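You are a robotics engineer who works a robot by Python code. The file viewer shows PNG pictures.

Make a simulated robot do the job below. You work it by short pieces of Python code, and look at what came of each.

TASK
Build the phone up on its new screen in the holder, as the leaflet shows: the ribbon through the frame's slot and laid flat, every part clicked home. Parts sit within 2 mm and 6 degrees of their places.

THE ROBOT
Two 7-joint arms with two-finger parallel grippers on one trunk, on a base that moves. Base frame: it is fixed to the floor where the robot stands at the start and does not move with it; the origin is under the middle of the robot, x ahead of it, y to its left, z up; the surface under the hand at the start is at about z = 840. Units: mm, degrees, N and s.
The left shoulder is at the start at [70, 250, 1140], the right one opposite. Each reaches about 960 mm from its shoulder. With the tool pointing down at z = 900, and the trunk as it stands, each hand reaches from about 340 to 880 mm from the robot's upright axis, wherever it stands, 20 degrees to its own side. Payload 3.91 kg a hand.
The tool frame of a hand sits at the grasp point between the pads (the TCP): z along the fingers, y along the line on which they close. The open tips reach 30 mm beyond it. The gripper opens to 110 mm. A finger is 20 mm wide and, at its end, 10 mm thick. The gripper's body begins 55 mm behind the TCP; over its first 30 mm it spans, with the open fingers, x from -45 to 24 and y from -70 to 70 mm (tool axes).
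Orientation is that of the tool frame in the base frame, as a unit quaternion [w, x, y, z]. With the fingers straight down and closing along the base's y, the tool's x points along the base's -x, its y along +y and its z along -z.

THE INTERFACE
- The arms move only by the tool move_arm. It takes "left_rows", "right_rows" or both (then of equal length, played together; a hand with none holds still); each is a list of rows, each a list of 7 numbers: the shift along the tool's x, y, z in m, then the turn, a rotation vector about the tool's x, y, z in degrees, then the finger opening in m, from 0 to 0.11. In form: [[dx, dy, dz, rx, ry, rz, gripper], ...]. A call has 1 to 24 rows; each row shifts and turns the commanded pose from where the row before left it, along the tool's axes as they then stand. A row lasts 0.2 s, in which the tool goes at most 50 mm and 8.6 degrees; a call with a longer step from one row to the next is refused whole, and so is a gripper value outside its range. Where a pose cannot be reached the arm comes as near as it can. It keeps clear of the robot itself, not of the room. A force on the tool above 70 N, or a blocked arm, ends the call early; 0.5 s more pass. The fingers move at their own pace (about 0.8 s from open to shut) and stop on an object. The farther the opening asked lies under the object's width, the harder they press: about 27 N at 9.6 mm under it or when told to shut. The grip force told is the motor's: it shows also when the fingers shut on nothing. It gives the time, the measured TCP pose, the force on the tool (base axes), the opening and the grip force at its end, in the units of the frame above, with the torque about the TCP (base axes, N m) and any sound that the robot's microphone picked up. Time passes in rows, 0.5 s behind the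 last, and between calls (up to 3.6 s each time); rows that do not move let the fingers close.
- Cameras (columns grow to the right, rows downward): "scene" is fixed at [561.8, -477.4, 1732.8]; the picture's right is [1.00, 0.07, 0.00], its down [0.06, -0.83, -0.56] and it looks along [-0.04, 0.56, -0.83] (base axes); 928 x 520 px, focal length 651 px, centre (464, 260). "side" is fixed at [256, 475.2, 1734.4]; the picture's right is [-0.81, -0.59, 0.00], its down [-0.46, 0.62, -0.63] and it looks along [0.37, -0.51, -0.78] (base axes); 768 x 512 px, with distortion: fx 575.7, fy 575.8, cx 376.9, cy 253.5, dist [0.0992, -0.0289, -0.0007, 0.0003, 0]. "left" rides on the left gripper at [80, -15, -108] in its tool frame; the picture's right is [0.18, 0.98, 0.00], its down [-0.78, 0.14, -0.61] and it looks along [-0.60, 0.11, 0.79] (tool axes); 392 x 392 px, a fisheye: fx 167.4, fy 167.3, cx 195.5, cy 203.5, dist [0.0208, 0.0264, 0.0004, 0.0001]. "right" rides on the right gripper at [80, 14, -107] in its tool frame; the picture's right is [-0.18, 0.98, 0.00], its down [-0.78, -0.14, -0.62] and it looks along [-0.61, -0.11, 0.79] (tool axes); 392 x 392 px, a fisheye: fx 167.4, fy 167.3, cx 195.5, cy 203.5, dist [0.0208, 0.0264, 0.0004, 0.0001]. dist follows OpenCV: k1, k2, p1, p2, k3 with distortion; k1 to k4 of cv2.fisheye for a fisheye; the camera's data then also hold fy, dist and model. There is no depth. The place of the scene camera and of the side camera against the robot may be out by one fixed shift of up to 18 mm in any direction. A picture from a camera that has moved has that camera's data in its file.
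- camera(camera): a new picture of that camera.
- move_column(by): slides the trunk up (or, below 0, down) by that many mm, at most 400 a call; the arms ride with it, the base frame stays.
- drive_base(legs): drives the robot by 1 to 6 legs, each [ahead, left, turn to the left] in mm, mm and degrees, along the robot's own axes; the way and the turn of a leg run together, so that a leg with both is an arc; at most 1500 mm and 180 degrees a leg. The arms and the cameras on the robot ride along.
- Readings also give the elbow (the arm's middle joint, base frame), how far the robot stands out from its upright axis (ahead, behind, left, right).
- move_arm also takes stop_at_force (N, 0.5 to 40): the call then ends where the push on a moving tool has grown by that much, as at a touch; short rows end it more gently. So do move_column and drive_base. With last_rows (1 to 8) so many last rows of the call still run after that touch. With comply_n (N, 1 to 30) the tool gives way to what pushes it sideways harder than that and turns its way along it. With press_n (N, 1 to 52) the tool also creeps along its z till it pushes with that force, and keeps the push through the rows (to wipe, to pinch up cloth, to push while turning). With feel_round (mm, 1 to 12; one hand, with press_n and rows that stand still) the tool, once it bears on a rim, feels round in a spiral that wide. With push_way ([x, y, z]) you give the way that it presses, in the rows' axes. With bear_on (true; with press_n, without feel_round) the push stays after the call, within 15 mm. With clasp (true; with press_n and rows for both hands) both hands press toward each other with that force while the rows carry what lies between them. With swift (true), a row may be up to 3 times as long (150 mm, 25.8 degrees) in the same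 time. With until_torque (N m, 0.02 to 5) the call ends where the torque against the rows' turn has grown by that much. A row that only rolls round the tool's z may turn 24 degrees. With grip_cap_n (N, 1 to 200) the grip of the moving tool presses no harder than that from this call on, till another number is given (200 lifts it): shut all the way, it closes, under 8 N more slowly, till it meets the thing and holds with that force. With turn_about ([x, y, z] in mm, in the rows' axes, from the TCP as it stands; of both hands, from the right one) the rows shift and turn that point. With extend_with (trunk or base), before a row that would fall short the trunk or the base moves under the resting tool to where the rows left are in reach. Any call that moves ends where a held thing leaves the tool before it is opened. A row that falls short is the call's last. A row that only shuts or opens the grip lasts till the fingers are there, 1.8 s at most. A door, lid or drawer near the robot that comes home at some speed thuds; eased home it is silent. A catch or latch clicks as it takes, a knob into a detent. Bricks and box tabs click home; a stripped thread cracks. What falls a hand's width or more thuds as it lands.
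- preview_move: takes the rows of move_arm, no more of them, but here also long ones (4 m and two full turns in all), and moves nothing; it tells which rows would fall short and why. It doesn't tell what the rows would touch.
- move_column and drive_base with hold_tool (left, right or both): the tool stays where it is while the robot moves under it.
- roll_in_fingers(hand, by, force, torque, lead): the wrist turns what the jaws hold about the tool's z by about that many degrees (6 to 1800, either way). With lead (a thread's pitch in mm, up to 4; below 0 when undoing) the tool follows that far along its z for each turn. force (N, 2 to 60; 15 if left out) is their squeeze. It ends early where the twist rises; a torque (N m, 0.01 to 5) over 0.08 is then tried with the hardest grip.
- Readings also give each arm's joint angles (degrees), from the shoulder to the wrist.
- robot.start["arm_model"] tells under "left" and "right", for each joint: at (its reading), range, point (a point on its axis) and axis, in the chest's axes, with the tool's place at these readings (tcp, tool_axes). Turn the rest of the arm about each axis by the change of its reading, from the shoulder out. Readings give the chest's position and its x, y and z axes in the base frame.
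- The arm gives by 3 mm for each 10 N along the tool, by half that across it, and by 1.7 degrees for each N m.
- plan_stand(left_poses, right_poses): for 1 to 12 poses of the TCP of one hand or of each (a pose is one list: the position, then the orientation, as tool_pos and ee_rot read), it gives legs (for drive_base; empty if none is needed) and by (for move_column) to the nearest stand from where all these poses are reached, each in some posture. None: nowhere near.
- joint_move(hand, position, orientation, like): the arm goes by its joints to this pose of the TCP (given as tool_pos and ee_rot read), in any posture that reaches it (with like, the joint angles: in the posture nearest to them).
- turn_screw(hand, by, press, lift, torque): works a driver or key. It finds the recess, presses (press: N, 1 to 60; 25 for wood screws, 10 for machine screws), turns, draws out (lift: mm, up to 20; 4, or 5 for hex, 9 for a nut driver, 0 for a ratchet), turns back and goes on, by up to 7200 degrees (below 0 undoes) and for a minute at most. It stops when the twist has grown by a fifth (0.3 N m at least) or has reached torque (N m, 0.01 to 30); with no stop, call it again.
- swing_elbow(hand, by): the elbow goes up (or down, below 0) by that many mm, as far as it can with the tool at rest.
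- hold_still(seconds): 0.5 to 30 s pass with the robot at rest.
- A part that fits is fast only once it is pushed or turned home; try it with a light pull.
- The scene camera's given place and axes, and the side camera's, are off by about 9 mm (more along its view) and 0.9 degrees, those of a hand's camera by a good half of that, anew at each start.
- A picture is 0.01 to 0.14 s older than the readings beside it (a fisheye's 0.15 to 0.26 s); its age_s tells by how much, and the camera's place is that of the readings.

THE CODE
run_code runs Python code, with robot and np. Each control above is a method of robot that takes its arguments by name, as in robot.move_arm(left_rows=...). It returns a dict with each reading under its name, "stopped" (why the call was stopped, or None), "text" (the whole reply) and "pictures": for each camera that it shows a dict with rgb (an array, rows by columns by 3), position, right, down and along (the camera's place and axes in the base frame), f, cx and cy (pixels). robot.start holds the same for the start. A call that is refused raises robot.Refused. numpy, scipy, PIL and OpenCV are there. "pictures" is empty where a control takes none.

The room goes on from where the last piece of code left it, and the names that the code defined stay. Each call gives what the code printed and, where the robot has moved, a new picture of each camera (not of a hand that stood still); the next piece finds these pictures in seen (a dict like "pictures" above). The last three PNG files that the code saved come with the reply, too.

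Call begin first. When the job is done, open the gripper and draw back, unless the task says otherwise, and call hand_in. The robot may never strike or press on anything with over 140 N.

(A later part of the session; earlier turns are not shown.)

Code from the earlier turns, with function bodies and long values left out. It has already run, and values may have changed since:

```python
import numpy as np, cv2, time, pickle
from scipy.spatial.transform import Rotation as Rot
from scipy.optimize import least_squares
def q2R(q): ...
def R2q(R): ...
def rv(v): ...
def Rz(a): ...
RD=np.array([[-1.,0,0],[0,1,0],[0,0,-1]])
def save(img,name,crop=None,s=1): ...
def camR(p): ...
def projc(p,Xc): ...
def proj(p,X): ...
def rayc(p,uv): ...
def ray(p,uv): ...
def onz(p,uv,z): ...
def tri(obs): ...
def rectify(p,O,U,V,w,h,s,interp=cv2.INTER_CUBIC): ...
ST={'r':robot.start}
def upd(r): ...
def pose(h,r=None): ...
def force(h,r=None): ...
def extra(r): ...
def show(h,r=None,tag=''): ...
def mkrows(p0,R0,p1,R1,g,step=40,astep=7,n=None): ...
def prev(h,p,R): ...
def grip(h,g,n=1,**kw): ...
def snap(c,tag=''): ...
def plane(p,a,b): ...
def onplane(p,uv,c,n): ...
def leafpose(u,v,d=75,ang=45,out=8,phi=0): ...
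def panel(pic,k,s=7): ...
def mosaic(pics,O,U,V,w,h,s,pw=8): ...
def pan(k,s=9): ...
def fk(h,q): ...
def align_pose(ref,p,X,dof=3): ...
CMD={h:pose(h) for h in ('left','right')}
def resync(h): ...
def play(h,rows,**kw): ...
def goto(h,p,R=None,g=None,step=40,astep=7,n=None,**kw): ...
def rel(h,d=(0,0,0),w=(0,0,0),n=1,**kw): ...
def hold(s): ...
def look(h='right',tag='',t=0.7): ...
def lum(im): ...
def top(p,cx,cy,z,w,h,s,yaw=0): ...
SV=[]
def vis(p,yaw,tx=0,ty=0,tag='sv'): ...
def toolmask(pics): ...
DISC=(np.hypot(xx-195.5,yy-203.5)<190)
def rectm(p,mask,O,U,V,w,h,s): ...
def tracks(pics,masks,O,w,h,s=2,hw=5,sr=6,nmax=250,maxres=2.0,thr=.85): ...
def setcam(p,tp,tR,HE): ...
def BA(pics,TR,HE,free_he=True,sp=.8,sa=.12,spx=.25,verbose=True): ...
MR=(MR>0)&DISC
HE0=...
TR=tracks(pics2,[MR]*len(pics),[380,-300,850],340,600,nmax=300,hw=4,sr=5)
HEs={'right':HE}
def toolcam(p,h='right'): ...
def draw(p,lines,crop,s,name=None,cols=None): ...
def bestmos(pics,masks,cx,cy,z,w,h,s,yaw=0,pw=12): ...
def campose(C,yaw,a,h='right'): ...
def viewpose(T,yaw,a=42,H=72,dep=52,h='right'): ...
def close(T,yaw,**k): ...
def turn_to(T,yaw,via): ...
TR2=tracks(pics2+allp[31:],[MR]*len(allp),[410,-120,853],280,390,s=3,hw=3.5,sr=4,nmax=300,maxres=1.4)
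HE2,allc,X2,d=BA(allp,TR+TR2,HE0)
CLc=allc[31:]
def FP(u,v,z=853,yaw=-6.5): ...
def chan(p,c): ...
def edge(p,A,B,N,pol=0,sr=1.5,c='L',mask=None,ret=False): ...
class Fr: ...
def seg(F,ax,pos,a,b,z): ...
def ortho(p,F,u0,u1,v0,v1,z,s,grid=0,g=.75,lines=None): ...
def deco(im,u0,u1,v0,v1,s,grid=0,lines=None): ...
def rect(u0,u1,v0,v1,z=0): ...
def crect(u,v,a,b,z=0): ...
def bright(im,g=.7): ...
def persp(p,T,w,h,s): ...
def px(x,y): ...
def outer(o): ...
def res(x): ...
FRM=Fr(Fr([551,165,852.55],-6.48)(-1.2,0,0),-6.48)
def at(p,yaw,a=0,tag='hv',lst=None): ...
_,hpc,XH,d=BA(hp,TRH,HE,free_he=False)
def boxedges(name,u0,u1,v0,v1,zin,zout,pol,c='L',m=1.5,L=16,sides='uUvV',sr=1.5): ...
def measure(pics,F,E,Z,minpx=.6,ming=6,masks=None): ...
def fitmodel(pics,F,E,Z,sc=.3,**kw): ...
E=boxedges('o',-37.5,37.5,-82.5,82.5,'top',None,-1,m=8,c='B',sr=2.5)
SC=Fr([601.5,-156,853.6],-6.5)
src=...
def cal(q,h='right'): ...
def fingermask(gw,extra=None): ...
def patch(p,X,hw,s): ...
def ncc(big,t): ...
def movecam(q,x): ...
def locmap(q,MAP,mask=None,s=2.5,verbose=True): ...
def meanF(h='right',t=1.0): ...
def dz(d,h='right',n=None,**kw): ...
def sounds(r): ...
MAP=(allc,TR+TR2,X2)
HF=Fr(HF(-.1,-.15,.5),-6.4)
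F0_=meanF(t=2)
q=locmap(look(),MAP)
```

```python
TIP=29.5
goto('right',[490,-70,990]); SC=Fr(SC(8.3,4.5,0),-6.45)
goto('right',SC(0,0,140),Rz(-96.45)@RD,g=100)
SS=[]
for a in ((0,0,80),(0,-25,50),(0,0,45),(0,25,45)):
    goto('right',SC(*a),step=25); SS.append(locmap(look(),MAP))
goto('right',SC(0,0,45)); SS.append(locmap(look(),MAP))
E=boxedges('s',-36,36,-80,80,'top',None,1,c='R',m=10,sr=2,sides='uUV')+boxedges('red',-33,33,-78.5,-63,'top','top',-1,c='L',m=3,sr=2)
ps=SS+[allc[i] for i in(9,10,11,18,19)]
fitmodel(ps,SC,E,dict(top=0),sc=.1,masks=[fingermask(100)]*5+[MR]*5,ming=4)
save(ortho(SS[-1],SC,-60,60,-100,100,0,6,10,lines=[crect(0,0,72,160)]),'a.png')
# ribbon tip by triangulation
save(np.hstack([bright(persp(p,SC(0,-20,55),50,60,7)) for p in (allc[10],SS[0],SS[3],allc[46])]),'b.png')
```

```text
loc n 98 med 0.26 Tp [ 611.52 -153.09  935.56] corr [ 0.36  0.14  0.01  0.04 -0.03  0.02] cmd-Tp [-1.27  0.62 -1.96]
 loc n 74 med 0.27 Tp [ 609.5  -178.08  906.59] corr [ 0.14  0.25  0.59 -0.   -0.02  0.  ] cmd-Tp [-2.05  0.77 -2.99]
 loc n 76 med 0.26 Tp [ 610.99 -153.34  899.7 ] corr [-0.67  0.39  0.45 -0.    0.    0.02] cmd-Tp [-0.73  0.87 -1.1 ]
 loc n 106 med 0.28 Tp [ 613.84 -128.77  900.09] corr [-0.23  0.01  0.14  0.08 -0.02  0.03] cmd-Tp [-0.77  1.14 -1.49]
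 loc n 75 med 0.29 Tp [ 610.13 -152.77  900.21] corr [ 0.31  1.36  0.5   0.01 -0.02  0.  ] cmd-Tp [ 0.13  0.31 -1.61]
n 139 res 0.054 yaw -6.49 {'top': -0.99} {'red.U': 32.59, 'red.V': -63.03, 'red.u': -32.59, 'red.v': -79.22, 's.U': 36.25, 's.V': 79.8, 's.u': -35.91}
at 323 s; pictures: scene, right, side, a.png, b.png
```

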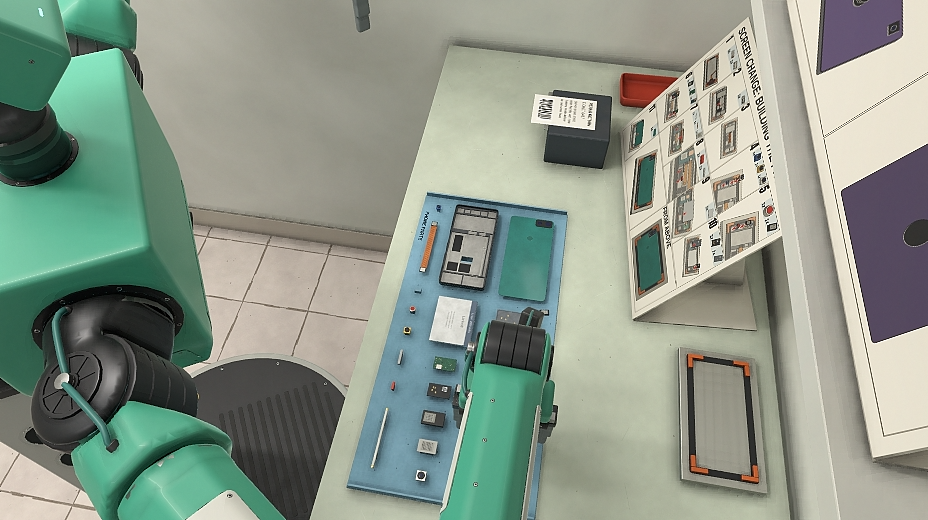

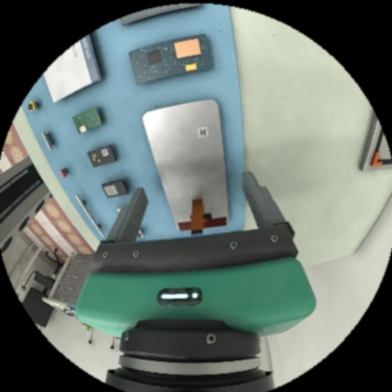

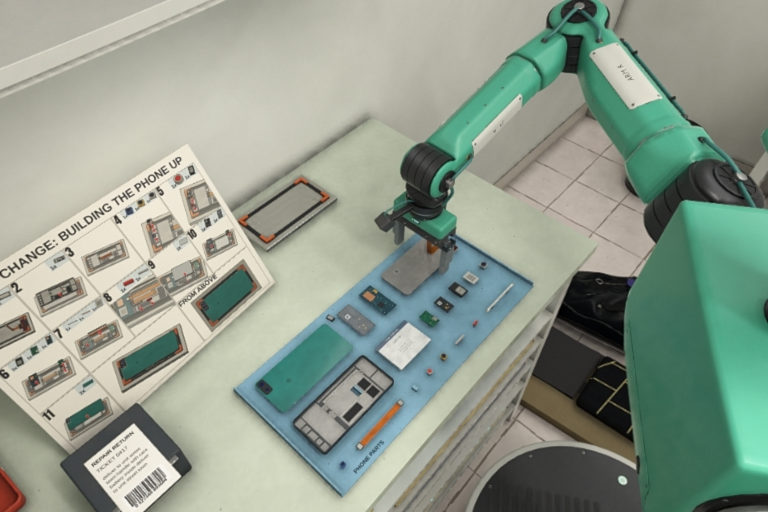

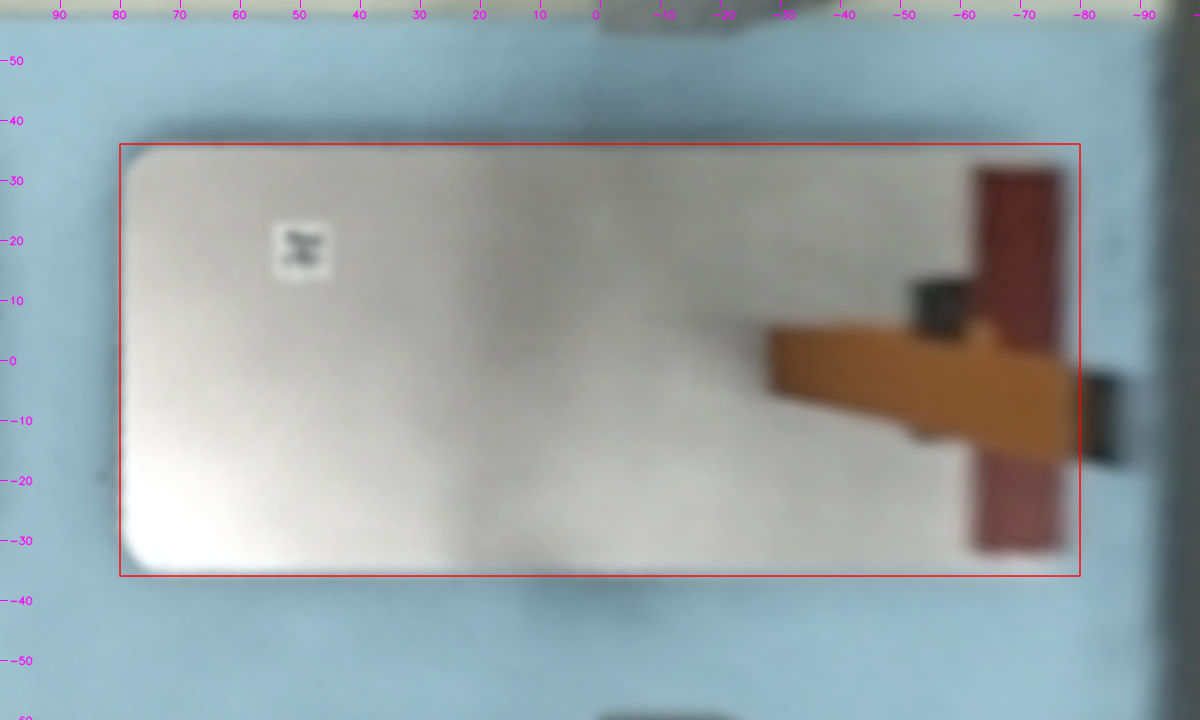

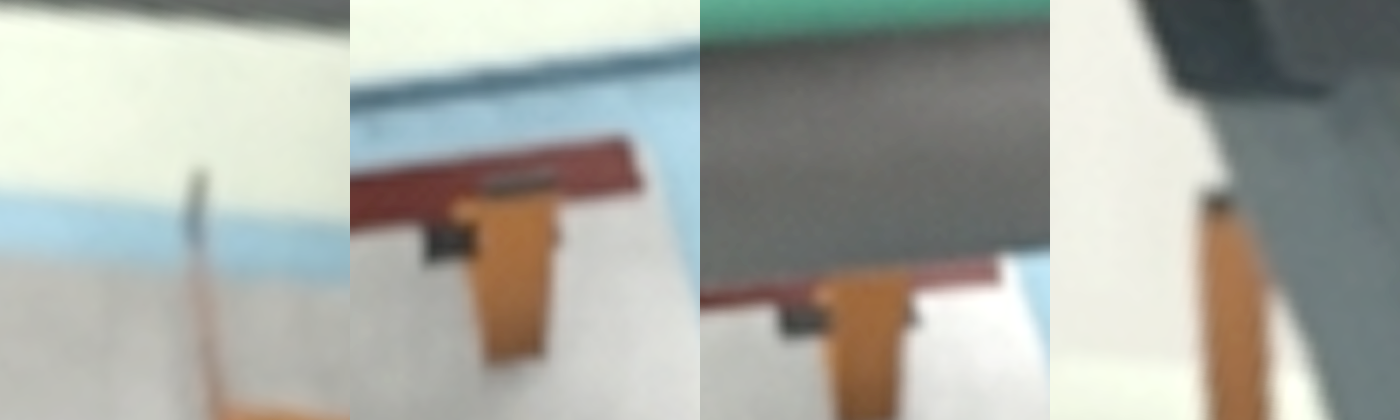

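```python
def servo(T,R,loc,tol=(.4,.4,.25),nmax=6,verbose=True):
    T=np.array(T,float)
    for i in range(nmax):
        q=loc(look()); e=T-q['Tp']; w=np.degrees(Rot.from_matrix(R@q['TR'].T).as_rotvec())
        if verbose: print('  servo',i,'err',e,'rot',w)
        if (np.abs(R.T@e)<np.array(tol)).all() and np.abs(w).max()<.2: break
        if i==nmax-1: break
        p,Rc=CMD['right']; goto('right',p+e*(1 if np.linalg.norm(e)>1.2 else .8),rv(w*(np.abs(w)>.1))@Rc)
    return q
LM=lambda q:locmap(q,MAP,verbose=False)
SC=Fr([*SC(.1,-.1,0)[:2],853.2],-6.49); Rg=Rz(-96.49)@RD
goto('right',SC(0,0,35),Rg,g=84)
q=servo(SC(0,0,TIP+4),Rg,LM)
dz(-5.5,n=2); q=servo([*SC.o[:2],851.7+TIP],Rg,LM,tol=(.6,.6,.25))
r=grip('right',0,grip_cap_n=12); show('right'); q0=LM(look()); print(q0['Tp']); show('right')
dz(12,n=3); q1=LM(look()); show('right')
def inhand(F,q): return Fr(q['TR'].T@(F.o-q['Tp']),R=q['TR'].T@F.R)
def inworld(G,q): return Fr(q['Tp']+q['TR']@G.o,R=q['TR']@G.R)
G=inhand(SC,q0); print(G.o)
save(np.vstack([ortho(q_,inworld(G,q_),-50,50,-100,100,0,5,10,lines=[crect(0,0,72,160),rect(-32.6,32.6,-78.5,-62.5)]) for q_ in (q0,q1)]),'a.png')
```

```text
servo 0 err [ 0.34  1.89 -3.06] rot [ 0.05 -0.24  0.14]
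  servo 1 err [-0.58 -0.28 -0.08] rot [0.01 0.2  0.15]
  servo 2 err [-0.39 -0.46  0.85] rot [-0.14  0.18 -0.32]
  servo 3 err [ 0.39  0.08 -0.64] rot [ 0.11 -0.33  0.15]
  servo 4 err [-0.27 -0.41  0.21] rot [0.16 0.02 0.13]
  servo 5 err [ 0.88  0.34 -0.06] rot [0.2  0.07 0.16]
  servo 0 err [ 0.3   0.32 -0.78] rot [0.12 0.02 0.17]
  servo 1 err [ 0.04 -0.16 -0.48] rot [-0.49  0.03 -0.35]
  servo 2 err [0.11 0.19 0.22] rot [ 0.14 -0.01  0.17]
 right p [ 610.7 -152.2  881.8] rot [  0.13  -0.26 -96.65] F [0.9 1.3 2.5] w 70.7 g 10.2 |  right joints allow a turn about the tool's z of: [170.0, -170.0]
[ 610.34 -152.18  881.32]
 right p [ 610.7 -152.3  881.8] rot [  0.13  -0.26 -96.65] F [0.8 1.9 2.6] w 70.7 g 10.5 |  
 right p [ 612.5 -152.9  892.5] rot [ -0.    -0.39 -96.65] F [-0.3 -0.1 -0.3] w 70.7 g 10.6 |  
[-0.37 -0.08 28.12]
at 339 s; pictures: scene, right, side, a.png
```

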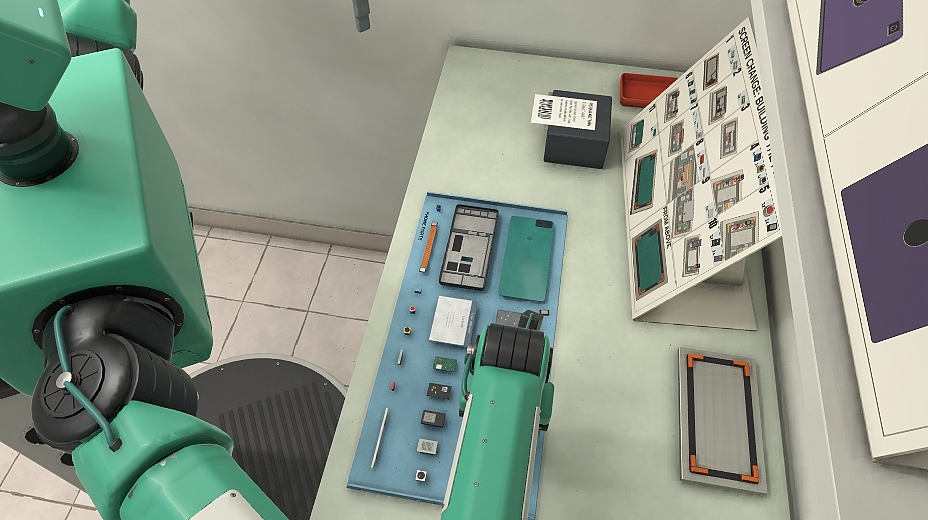

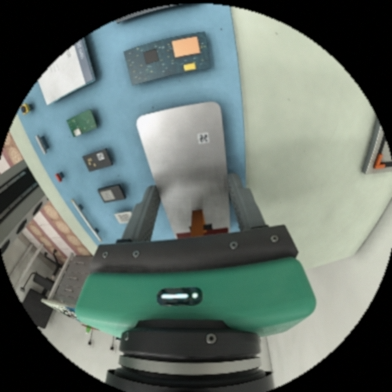

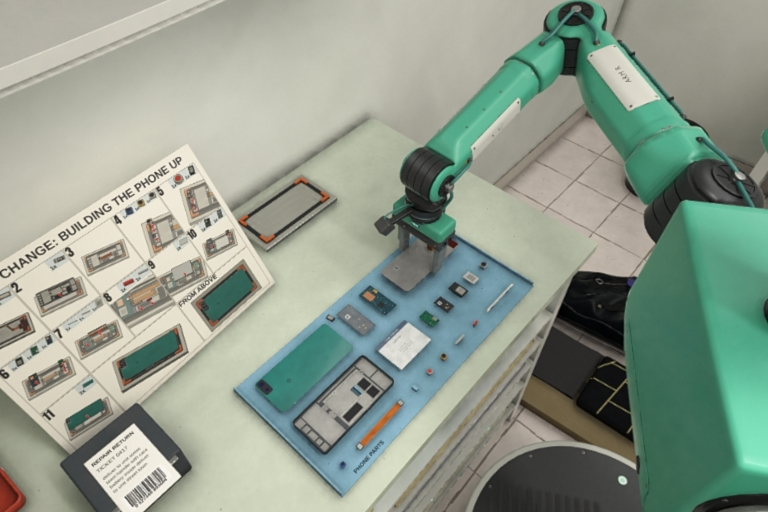

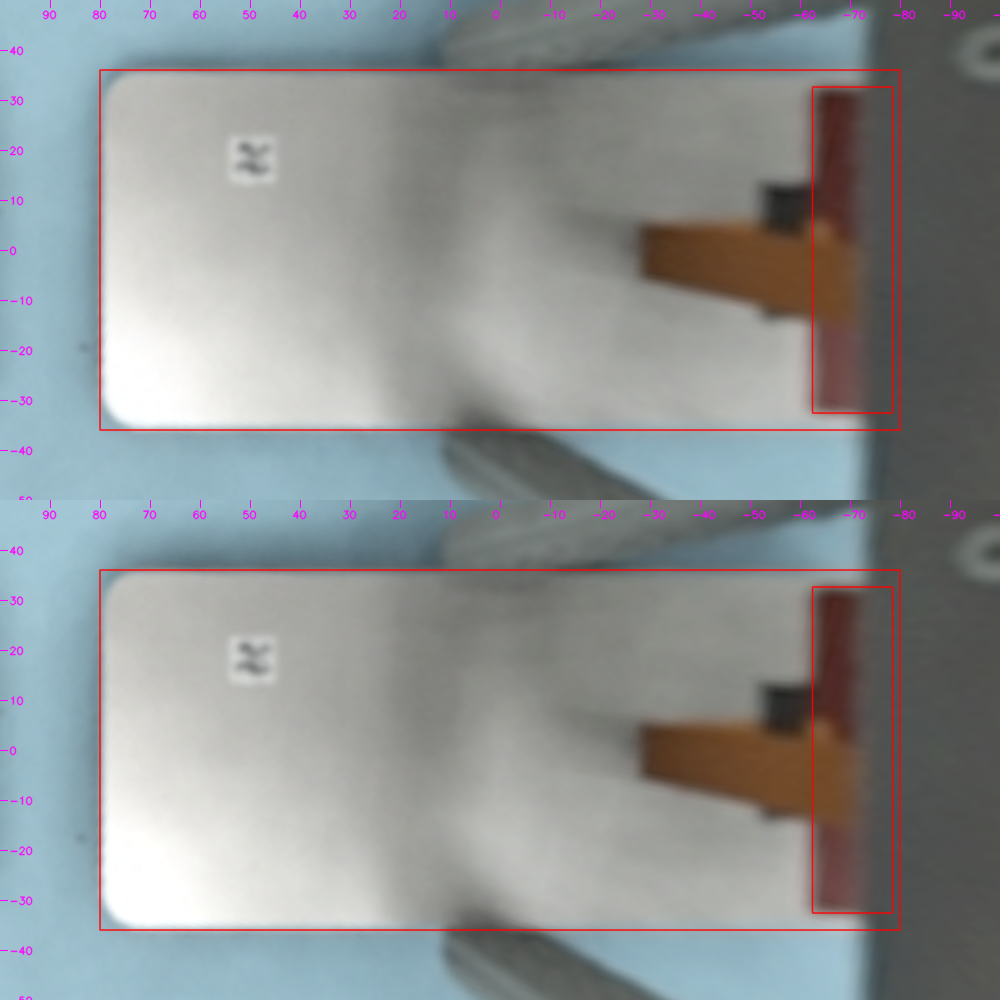

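```python
src = r'''
def locedges(q,F,E,Z,mask,verbose=True,it=2,prior=(1.,1.,.7,.07,.07,.1),docal=True):
    q=cal(q) if docal else q; tot=np.zeros(6); q0=q
    for k in range(it):
        O=measure([q],F,[dict(e,sr=e['sr']+(.7 if k==0 else 0)) for e in E],Z,masks=[mask])
        if len(O)<4: print('locedges: few',len(O)); return q
        X=[];N=[]
        for o in O:
            z=Z[o['zn']] if isinstance(o['zn'],str) else o['zn']; l=np.array([o['meas'],o['t'],z] if o['ia']==0 else [o['t'],o['meas'],z]); X.append(F(l))
        X=np.array(X); D=(X-q['position'])@camR(q); zz=F.inv(X)[:,2]; ia=np.array([o['ia'] for o in O]); pos=np.array([o['pos'] for o in O]); w=np.array([o['w'] for o in O])
        def f(x):
            c=movecam(q0,x); d=D@camR(c).T@F.R; cl=F.inv(c['position']); L=cl+d*((zz-cl[2])/d[:,2])[:,None]
            return np.r_[(L[np.arange(len(L)),ia]-pos)*w/.12,x/np.array(prior)]
        s=least_squares(f,tot,loss='soft_l1'); tot=s.x; q=movecam(q0,tot)
    q['nres']=(len(O),float(np.median(np.abs(s.fun[:-6]))*.12)); q['O']=O; q['resid']=s.fun[:-6]*.12
    if verbose: print(' loc n',len(O),'(u %d)'%(ia==0).sum(),'med',round(q['nres'][1],3),'local',F.inv(q['Tp']),'corr',tot,'cmd-Tp',q['cmd'][0]-q['Tp'])
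    return q
def inhand(F,q): return Fr(q['TR'].T@(F.o-q['Tp']),R=q['TR'].T@F.R)
def inworld(G,q): return Fr(q['Tp']+q['TR']@G.o,R=q['TR']@G.R)
def toolfor(G,F):
    R=F.R@G.R.T; return F.o-R@G.o,R
def gbox(G,a,b,z0,z1,m=1.0):
    P_=G(np.array([(x*(a/2+m),y*(b/2+m),z) for x in(-1,1) for y in(-1,1) for z in(z0,z1)])); return tuple((P_[:,i].min(),P_[:,i].max()) for i in range(3))
def fingermask(gw,extra=None):
    m=np.ones((392,392),np.uint8); tc=setcam(SV[0],np.zeros(3),np.eye(3),HEs['right'])
    cv2.fillPoly(m,[np.array([[0,392],[66,325],[82,265],[90,238],[100,232],[137,237],[200,232],[262,224],[295,217],[305,224],[305,258],[322,305],[392,392]])],0)
    bx=[]
    for s in (1,-1):
        bx+=[((-11,11),(s*(gw/2-1),s*(gw/2+11)),(-10,30.5)),((-11,11),(s*(gw/2-1),s*(gw/2+16)),(-55,5))]
    for b in bx+(extra or []):
        P_=np.array([(x,y,z) for x in np.linspace(*b[0],6) for y in np.linspace(*b[1],6) for z in np.linspace(*b[2],4)],float)
        cv2.fillConvexPoly(m,cv2.convexHull(np.round(proj(tc,P_)).astype(np.int32)),0)
    return (cv2.erode(m,np.ones((3,3),np.uint8))>0)&DISC
def servo(T,R,loc,tol=(.4,.4,.25),nmax=6,verbose=True,rtol=.35):
    T=np.array(T,float)
    for i in range(nmax):
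        q=loc(look()); e=T-q['Tp']; w=np.degrees(Rot.from_matrix(R@q['TR'].T).as_rotvec())
        if verbose: print('  servo',i,'err',e,'rot',w)
        if (np.abs(R.T@e)<np.array(tol)).all() and np.abs(w).max()<rtol: break
        if i==nmax-1: break
        p,Rc=CMD['right']; goto('right',p+e*(1 if np.linalg.norm(e)>1.2 else .8),rv(w*(np.abs(w)>rtol*.8)*.8)@Rc)
    return q
'''
open('h8.py','w').write(src); exec(src)
EH_out=boxedges('out',-45.35,45.35,-89.68,89.68,'rim','pl',-1,m=(26,26),L=12)
EH_in=boxedges('in',-36.55,36.55,-80.8,80.8,'fl','rim',1,m=(19,19),L=12)
ZH=dict(fl=-.1,pl=.19,rim=.57)
dz(70,n=4); p,R=toolfor(G,Fr(HF(0,0,70),HF.yaw)); goto('right',[p[0]-60,p[1]-30,960],R,step=25); r=goto('right',p+Rz(HF.yaw)@[0,-20,0],R,step=20); show('right')
MS=fingermask(71,[gbox(G,72,160,-2,0)])
r=goto('right',p+[0,0,-35],R,step=15); show('right')
q=locedges(look(),HF,EH_out+EH_in,ZH,MS)
S_=inworld(G,q); print(HF.inv(S_.o),S_.yaw-HF.yaw)
save(ortho(q,HF,-60,60,-105,105,0,6,10,lines=[crect(0,0,90.7,179.4),crect(0,0,73.1,161.6)]),'a.png')
```

```text
right p [ 917.4 -129.   950. ] rot [  0.13  -0.26 -96.65] F [ 0.1 -0.8 -0.2] w 70.7 g 10.2 |  right joints allow a turn about the tool's z of: [220.0, -120.0]
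 right p [ 921.4 -107.9  914.8] rot [ -0.    -0.39 -96.65] F [ 0.   0.8 -0.9] w 70.7 g 10.4 |  right joints allow a turn about the tool's z of: [220.0, -120.0]
locedges: few 3
[ 1.03 -2.63 35.48] -0.12719932610913176
at 347 s; pictures: scene, right, side, a.png
```

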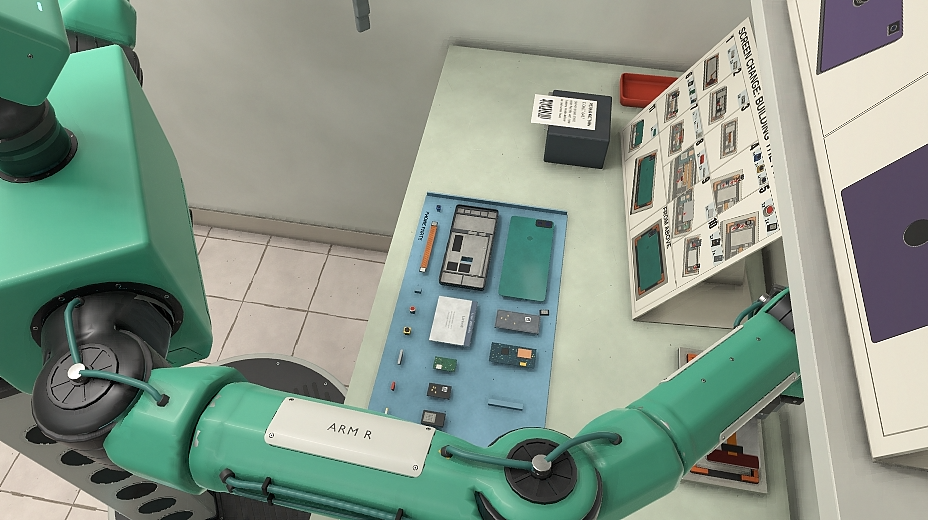

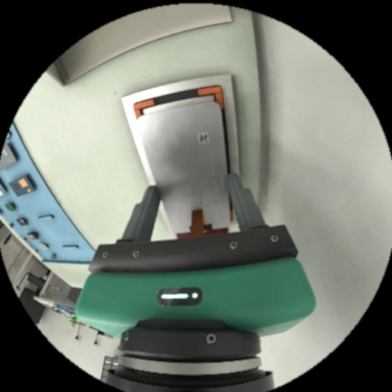

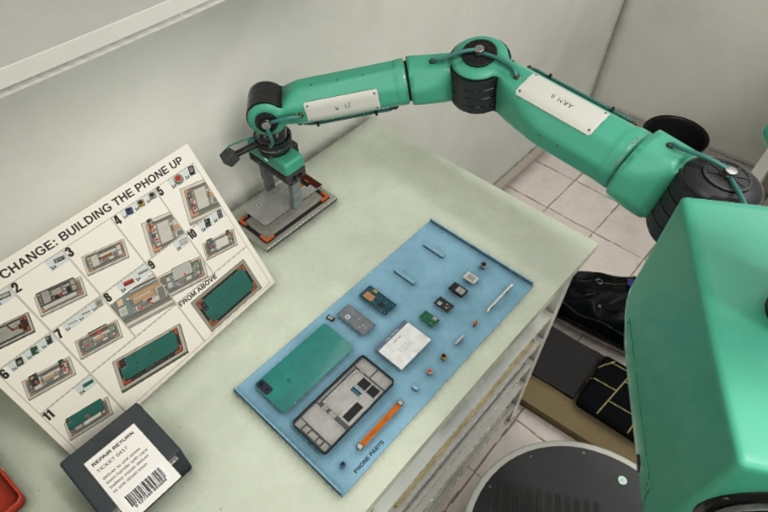

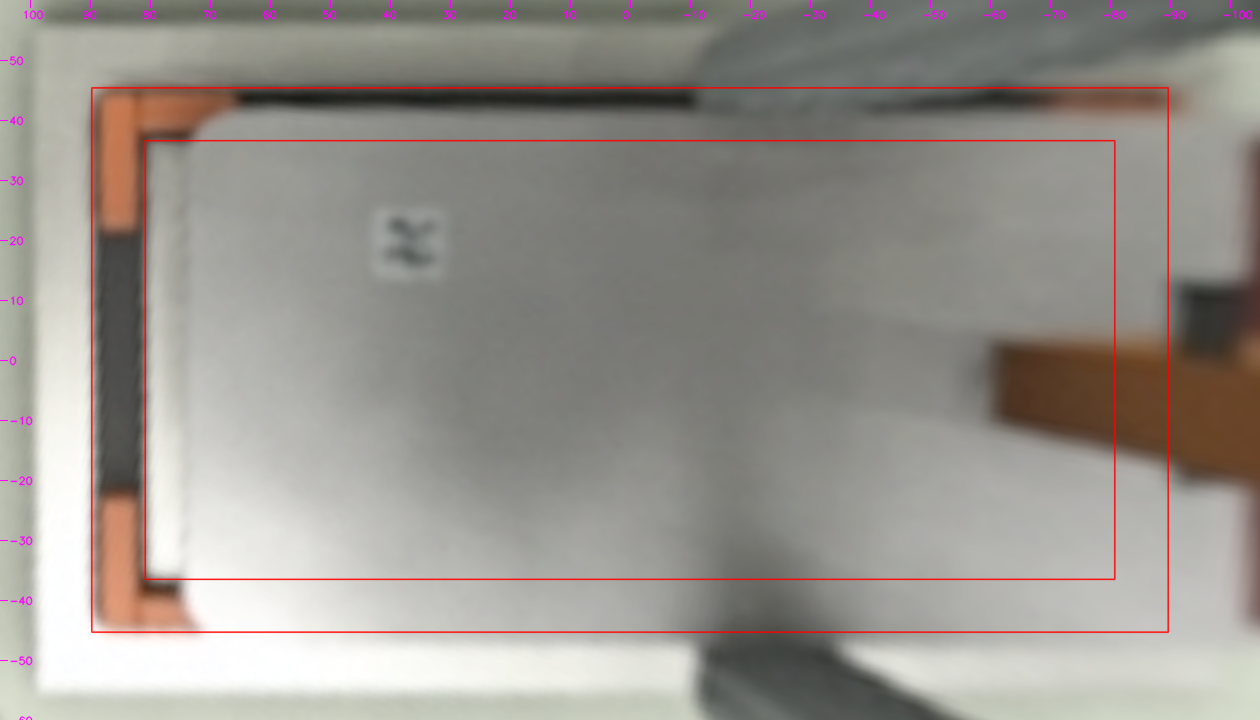

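```python
dz(-25,n=4); p,R=CMD['right']; goto('right',p+Rz(HF.yaw)@[-.8,2.2,0])
LH=lambda q,v=False:locedges(q,HF,EH_out,ZH,MS,verbose=v)
q=LH(look(),True)
p,R=toolfor(G,Fr(HF(0,0,8),HF.yaw)); q=servo(p,R,LH)
S_=inworld(G,q); print(HF.inv(S_.o),S_.yaw-HF.yaw,np.degrees(Rot.from_matrix(S_.R).as_rotvec()))
save(np.vstack([ortho(q,HF,-52,52,-20,100,0,6,10,lines=[crect(0,0,90.7,179.4),crect(0,0,73.1,161.6)]),ortho(q,S_,-52,52,-20,100,0,6,10,lines=[crect(0,0,72,160)])]),'a.png')
print(fitmodel([q],S_,boxedges('s',-36,36,-80,80,'top','top',1,c='L',m=10,sr=1.5,sides='uUV'),dict(top=0),sc=.001,masks=[fingermask(71)]))
```

```text
loc n 13 (u 10) med 0.038 local [ 1.02  0.77 39.69] corr [ 0.36 -0.36  0.63  0.01 -0.    0.05] cmd-Tp [-1.65  2.03 -1.57]
  servo 0 err [-1.1  -0.27 -3.56] rot [ 0.16 -0.02  0.08]
  servo 1 err [ 0.9   0.45 -0.09] rot [ 0.17 -0.03  0.12]
  servo 2 err [-0.34 -0.67  0.31] rot [ 0.16 -0.02  0.11]
  servo 3 err [ 0.1   0.02 -0.01] rot [ 0.17 -0.02  0.1 ]
[-0.1  -0.11  8.01] -0.09834569101803403 [-0.17  0.01 -6.5 ]
n 13 res 0.033 yaw -6.63 {'top': -0.0} {'s.U': 35.85, 's.V': 81.24, 's.u': -35.94}
(np.float64(-6.629971273073707), {'top': -0.0}, {'s.U': 35.85, 's.V': 81.24, 's.u': -35.94})
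at 353 s; pictures: scene, right, side, a.png
```

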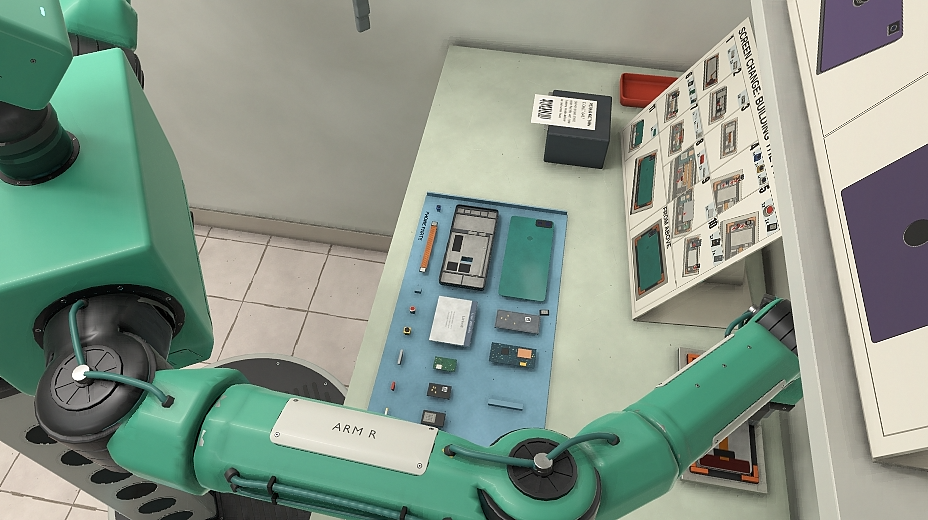

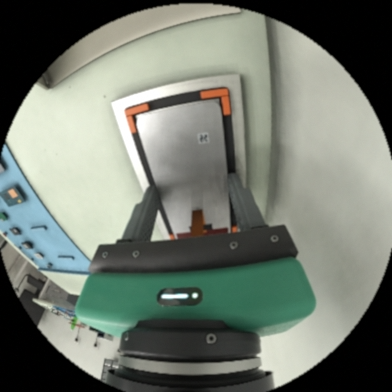

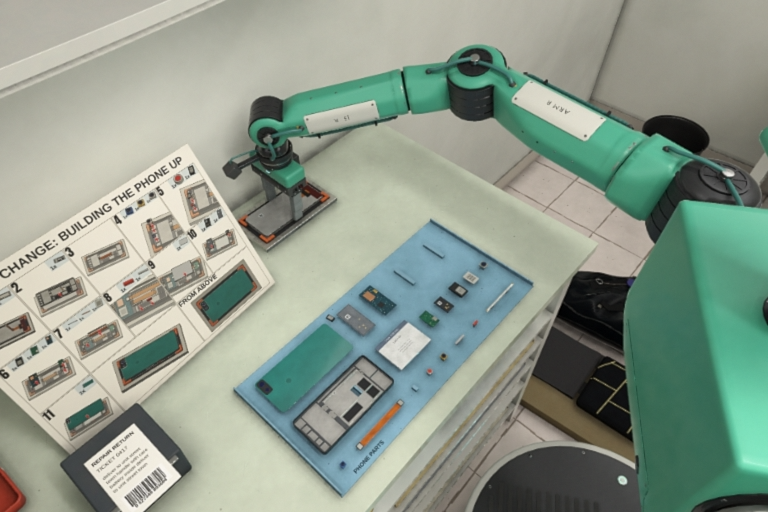

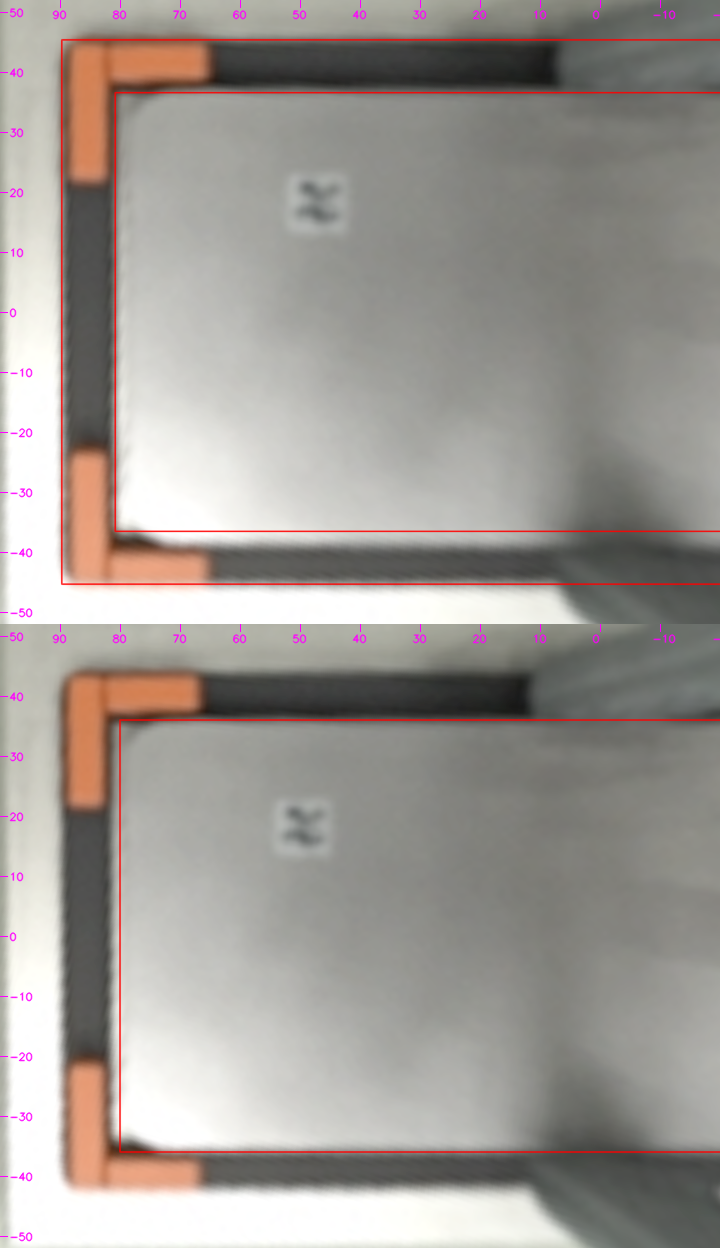

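```python
F0_=meanF(t=2)
p,R=toolfor(G,Fr(HF(0,0,4),HF.yaw)); dz(-4,n=2); q=servo(p,R,LH,tol=(.25,.25,.5))
for i in range(8):
    r=dz(-1.0); q=LH(look()); F=meanF()-F0_; print(HF.inv(inworld(G,q).o),F,ST['r']['right_wrist_torque'],sounds(r))
    if F[2]>3: break
save(ortho(q,HF,-52,52,-20,100,1,7,10,lines=[crect(0,0,90.7,179.4),crect(0,0,73.1,161.6)]),'a.png')
```

```text
servo 0 err [-0.18  0.24  0.14] rot [ 0.17 -0.02  0.08]
[ 0.29 -0.56  3.49] [0.26 1.09 1.72] [0.05, 0.05, -0.05] []
[ 0.26 -0.52  3.44] [ 0.41 -0.71  2.74] [0.02, 0.04, 0.03] []
[ 0.25 -0.49  3.42] [ 0.57 -1.03  4.8 ] [0.01, 0.16, 0.03] []
at 363 s; pictures: scene, right, side, a.png
```

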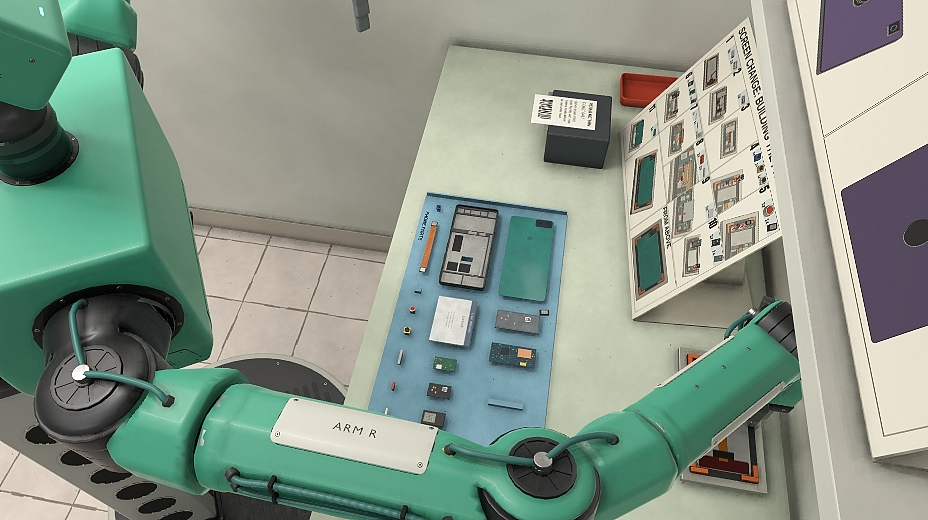

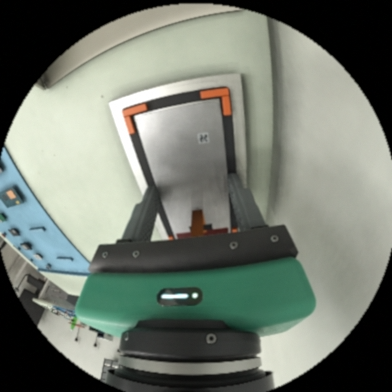

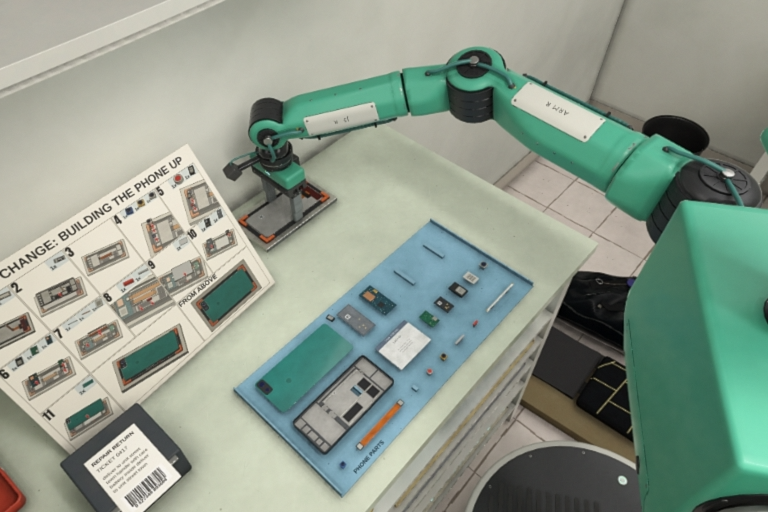

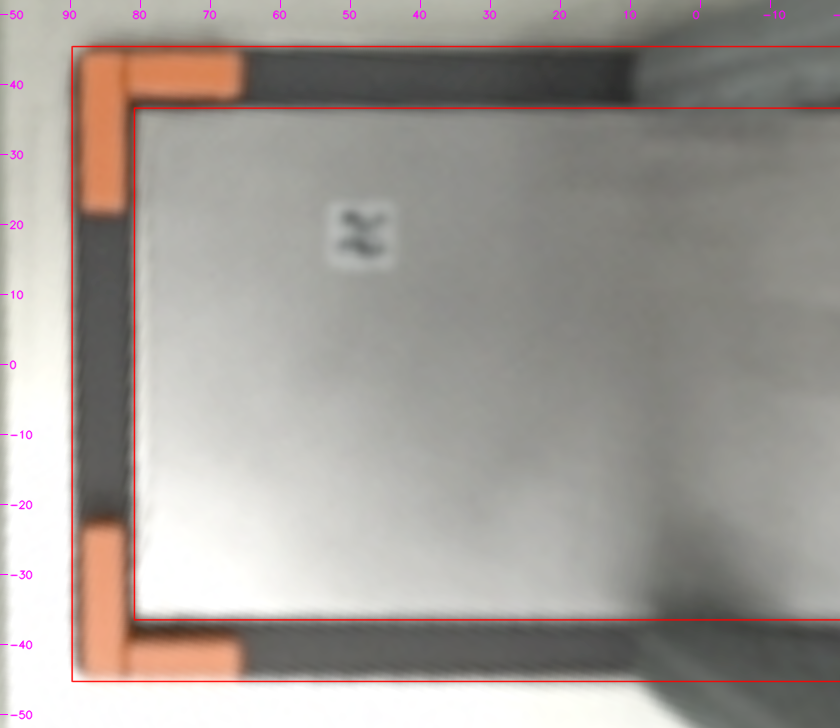

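```python
dz(3.0)
p,R=toolfor(G,Fr(HF(0,.05,3.9),HF.yaw)); q=servo(p,R,LH,tol=(.2,.2,.4),nmax=8)
r=grip('right',78,n=3); print(sounds(r)); q=LH(look(),True)
dz(10,n=2); MS2=fingermask(78); q=locedges(look(),HF,EH_out,ZH,MS2); 
print(fitmodel([q],HF,boxedges('s',-36,36,-80,80,'top','top',1,c='L',m=10,sr=1.5,sides='uUV')+boxedges('red',-33,33,-78.5,-63,'top','top',-1,c='L',m=3,sr=2),dict(top=1.8),sc=.001,masks=[MS2]))
save(ortho(q,HF,-52,52,-100,100,1.8,7,10,lines=[crect(0,0,73.1,161.6)]),'a.png')
```

```text
servo 0 err [-0.44  0.37 -0.06] rot [ 0.18 -0.03  0.07]
  servo 1 err [ 0.52 -0.    0.15] rot [ 0.18 -0.02  0.07]
  servo 2 err [ 0.53 -0.04  0.2 ] rot [ 0.18 -0.02  0.07]
  servo 3 err [-0.51 -0.6   0.25] rot [ 0.17 -0.02  0.05]
  servo 4 err [ 0.32  0.47 -0.29] rot [ 0.16 -0.02  0.11]
  servo 5 err [ 0.18 -0.53  0.14] rot [ 0.16 -0.02  0.11]
  servo 6 err [ 0.04  0.05 -0.69] rot [ 0.16 -0.02  0.1 ]
  servo 7 err [ 0.08  0.03 -0.61] rot [ 0.16 -0.02  0.1 ]
[]
 loc n 13 (u 10) med 0.033 local [ 0.09  0.51 31.93] corr [-0.02 -0.15  0.37  0.01  0.    0.  ] cmd-Tp [-0.83  1.52 -1.43]
 loc n 14 (u 11) med 0.038 local [ 0.1   0.67 41.06] corr [-0.52 -0.81  1.35  0.01  0.   -0.01] cmd-Tp [-0.85  1.36 -0.56]
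n 20 res 0.049 yaw -6.63 {'top': 1.8} {'red.U': 32.48, 'red.u': -32.97, 's.U': 36.0, 's.V': 80.87, 's.u': -36.37}
(np.float64(-6.634353937742811), {'top': 1.8}, {'red.U': 32.48, 'red.u': -32.97, 's.U': 36.0, 's.V': 80.87, 's.u': -36.37})
at 378 s; pictures: scene, right, side, a.png
```

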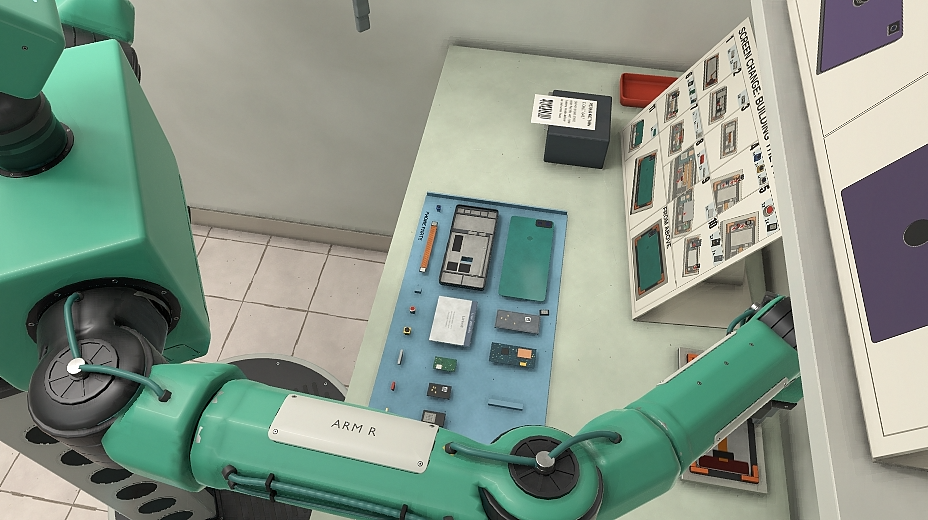

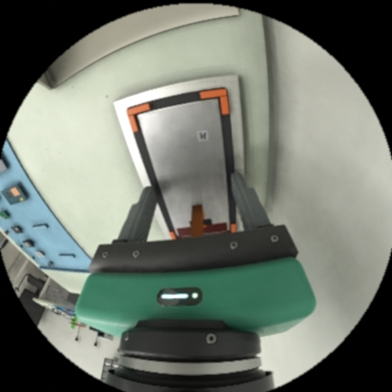

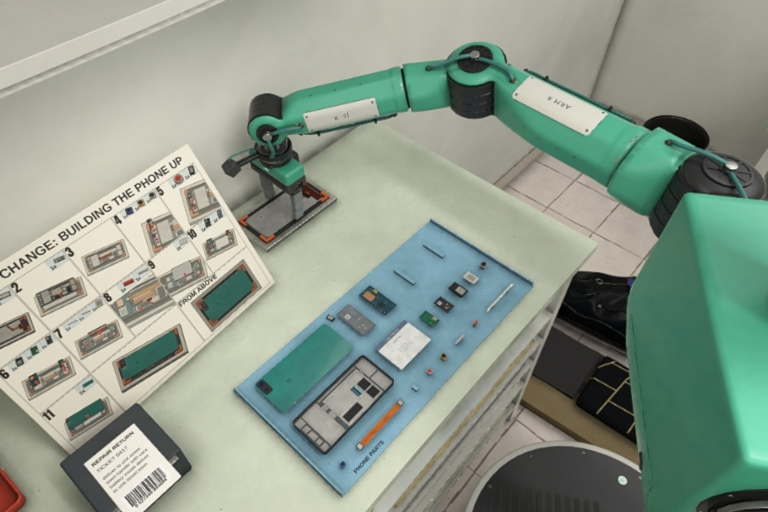

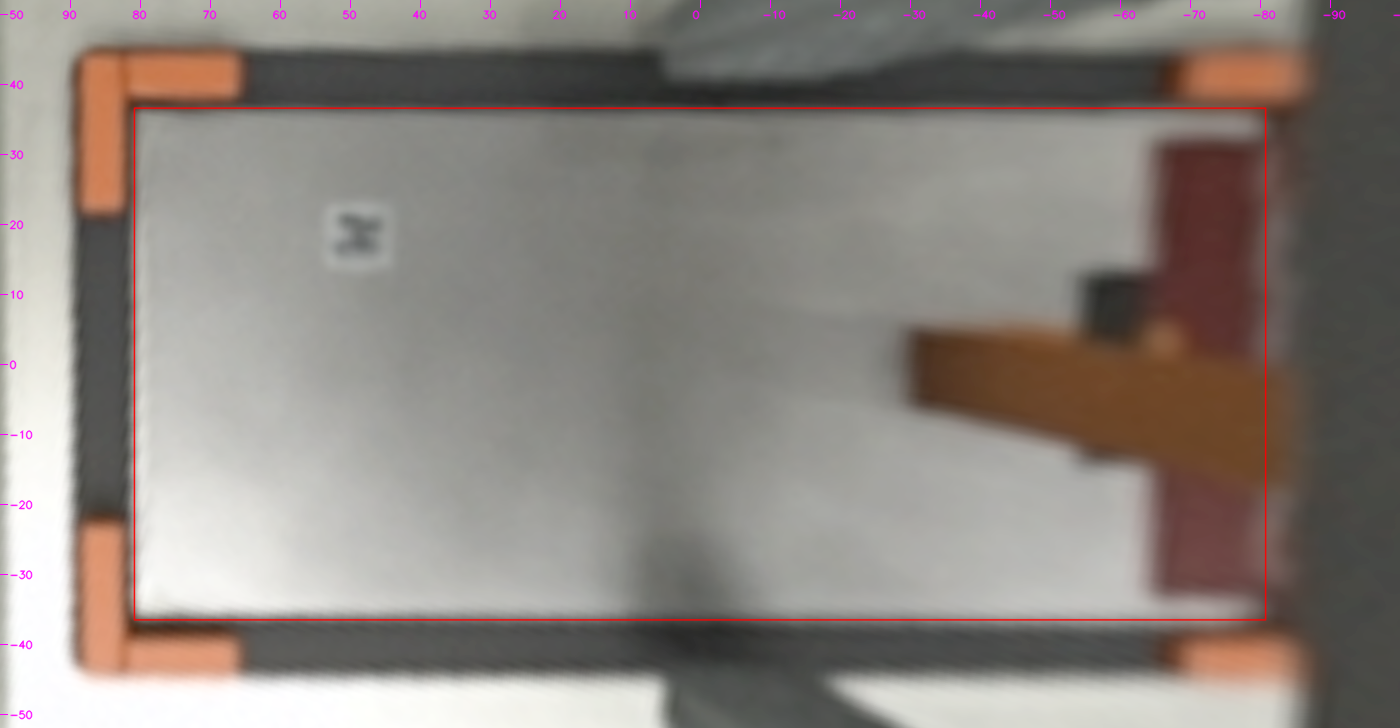

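```python
dz(85,n=4); goto('right',[830,-150,985],Rz(-96.4)@RD,g=110); HV2=[]
at([800,-150,960],-50,0,lst=HV2); at([800,-130,940],-6,20,lst=HV2)
at([865,-180,900],-6,42,lst=HV2); at([872,-125,900],-6,42,lst=HV2); at([875,-70,900],-6,42,lst=HV2);at([860,-120,930],-6,0,lst=HV2)
HV2c=[locedges(q_,HF,EH_out,ZH,MR,prior=(.6,.6,.5,.06,.06,.1)) for q_ in HV2]
E=boxedges('s',-36,36,-80,80,'top','top',1,c='L',m=10,sr=1.5,sides='uUvV')+boxedges('red',-33,33,-78.5,-63,'top','top',-1,c='L',m=3,sr=2.5)
save(np.vstack([bright(persp(HV2c[i],HF(0,v,2),130,50,10)) for i,v in ((2,-40),(4,40))]),'a.png')
```

```text
loc n 7 (u 5) med 0.031 local [-114.33  -57.75  109.29] corr [-0.1   0.15 -0.01  0.    0.    0.01] cmd-Tp [-0.33  0.78 -0.79]
locedges: few 0
locedges: few 3
locedges: few 0
locedges: few 3
 loc n 11 (u 9) med 0.019 local [-57.11 -21.25  78.73] corr [-0.13 -0.51 -0.64 -0.01  0.01 -0.02] cmd-Tp [-1.26  0.89 -0.23]
at 393 s; pictures: scene, right, side, a.png
```

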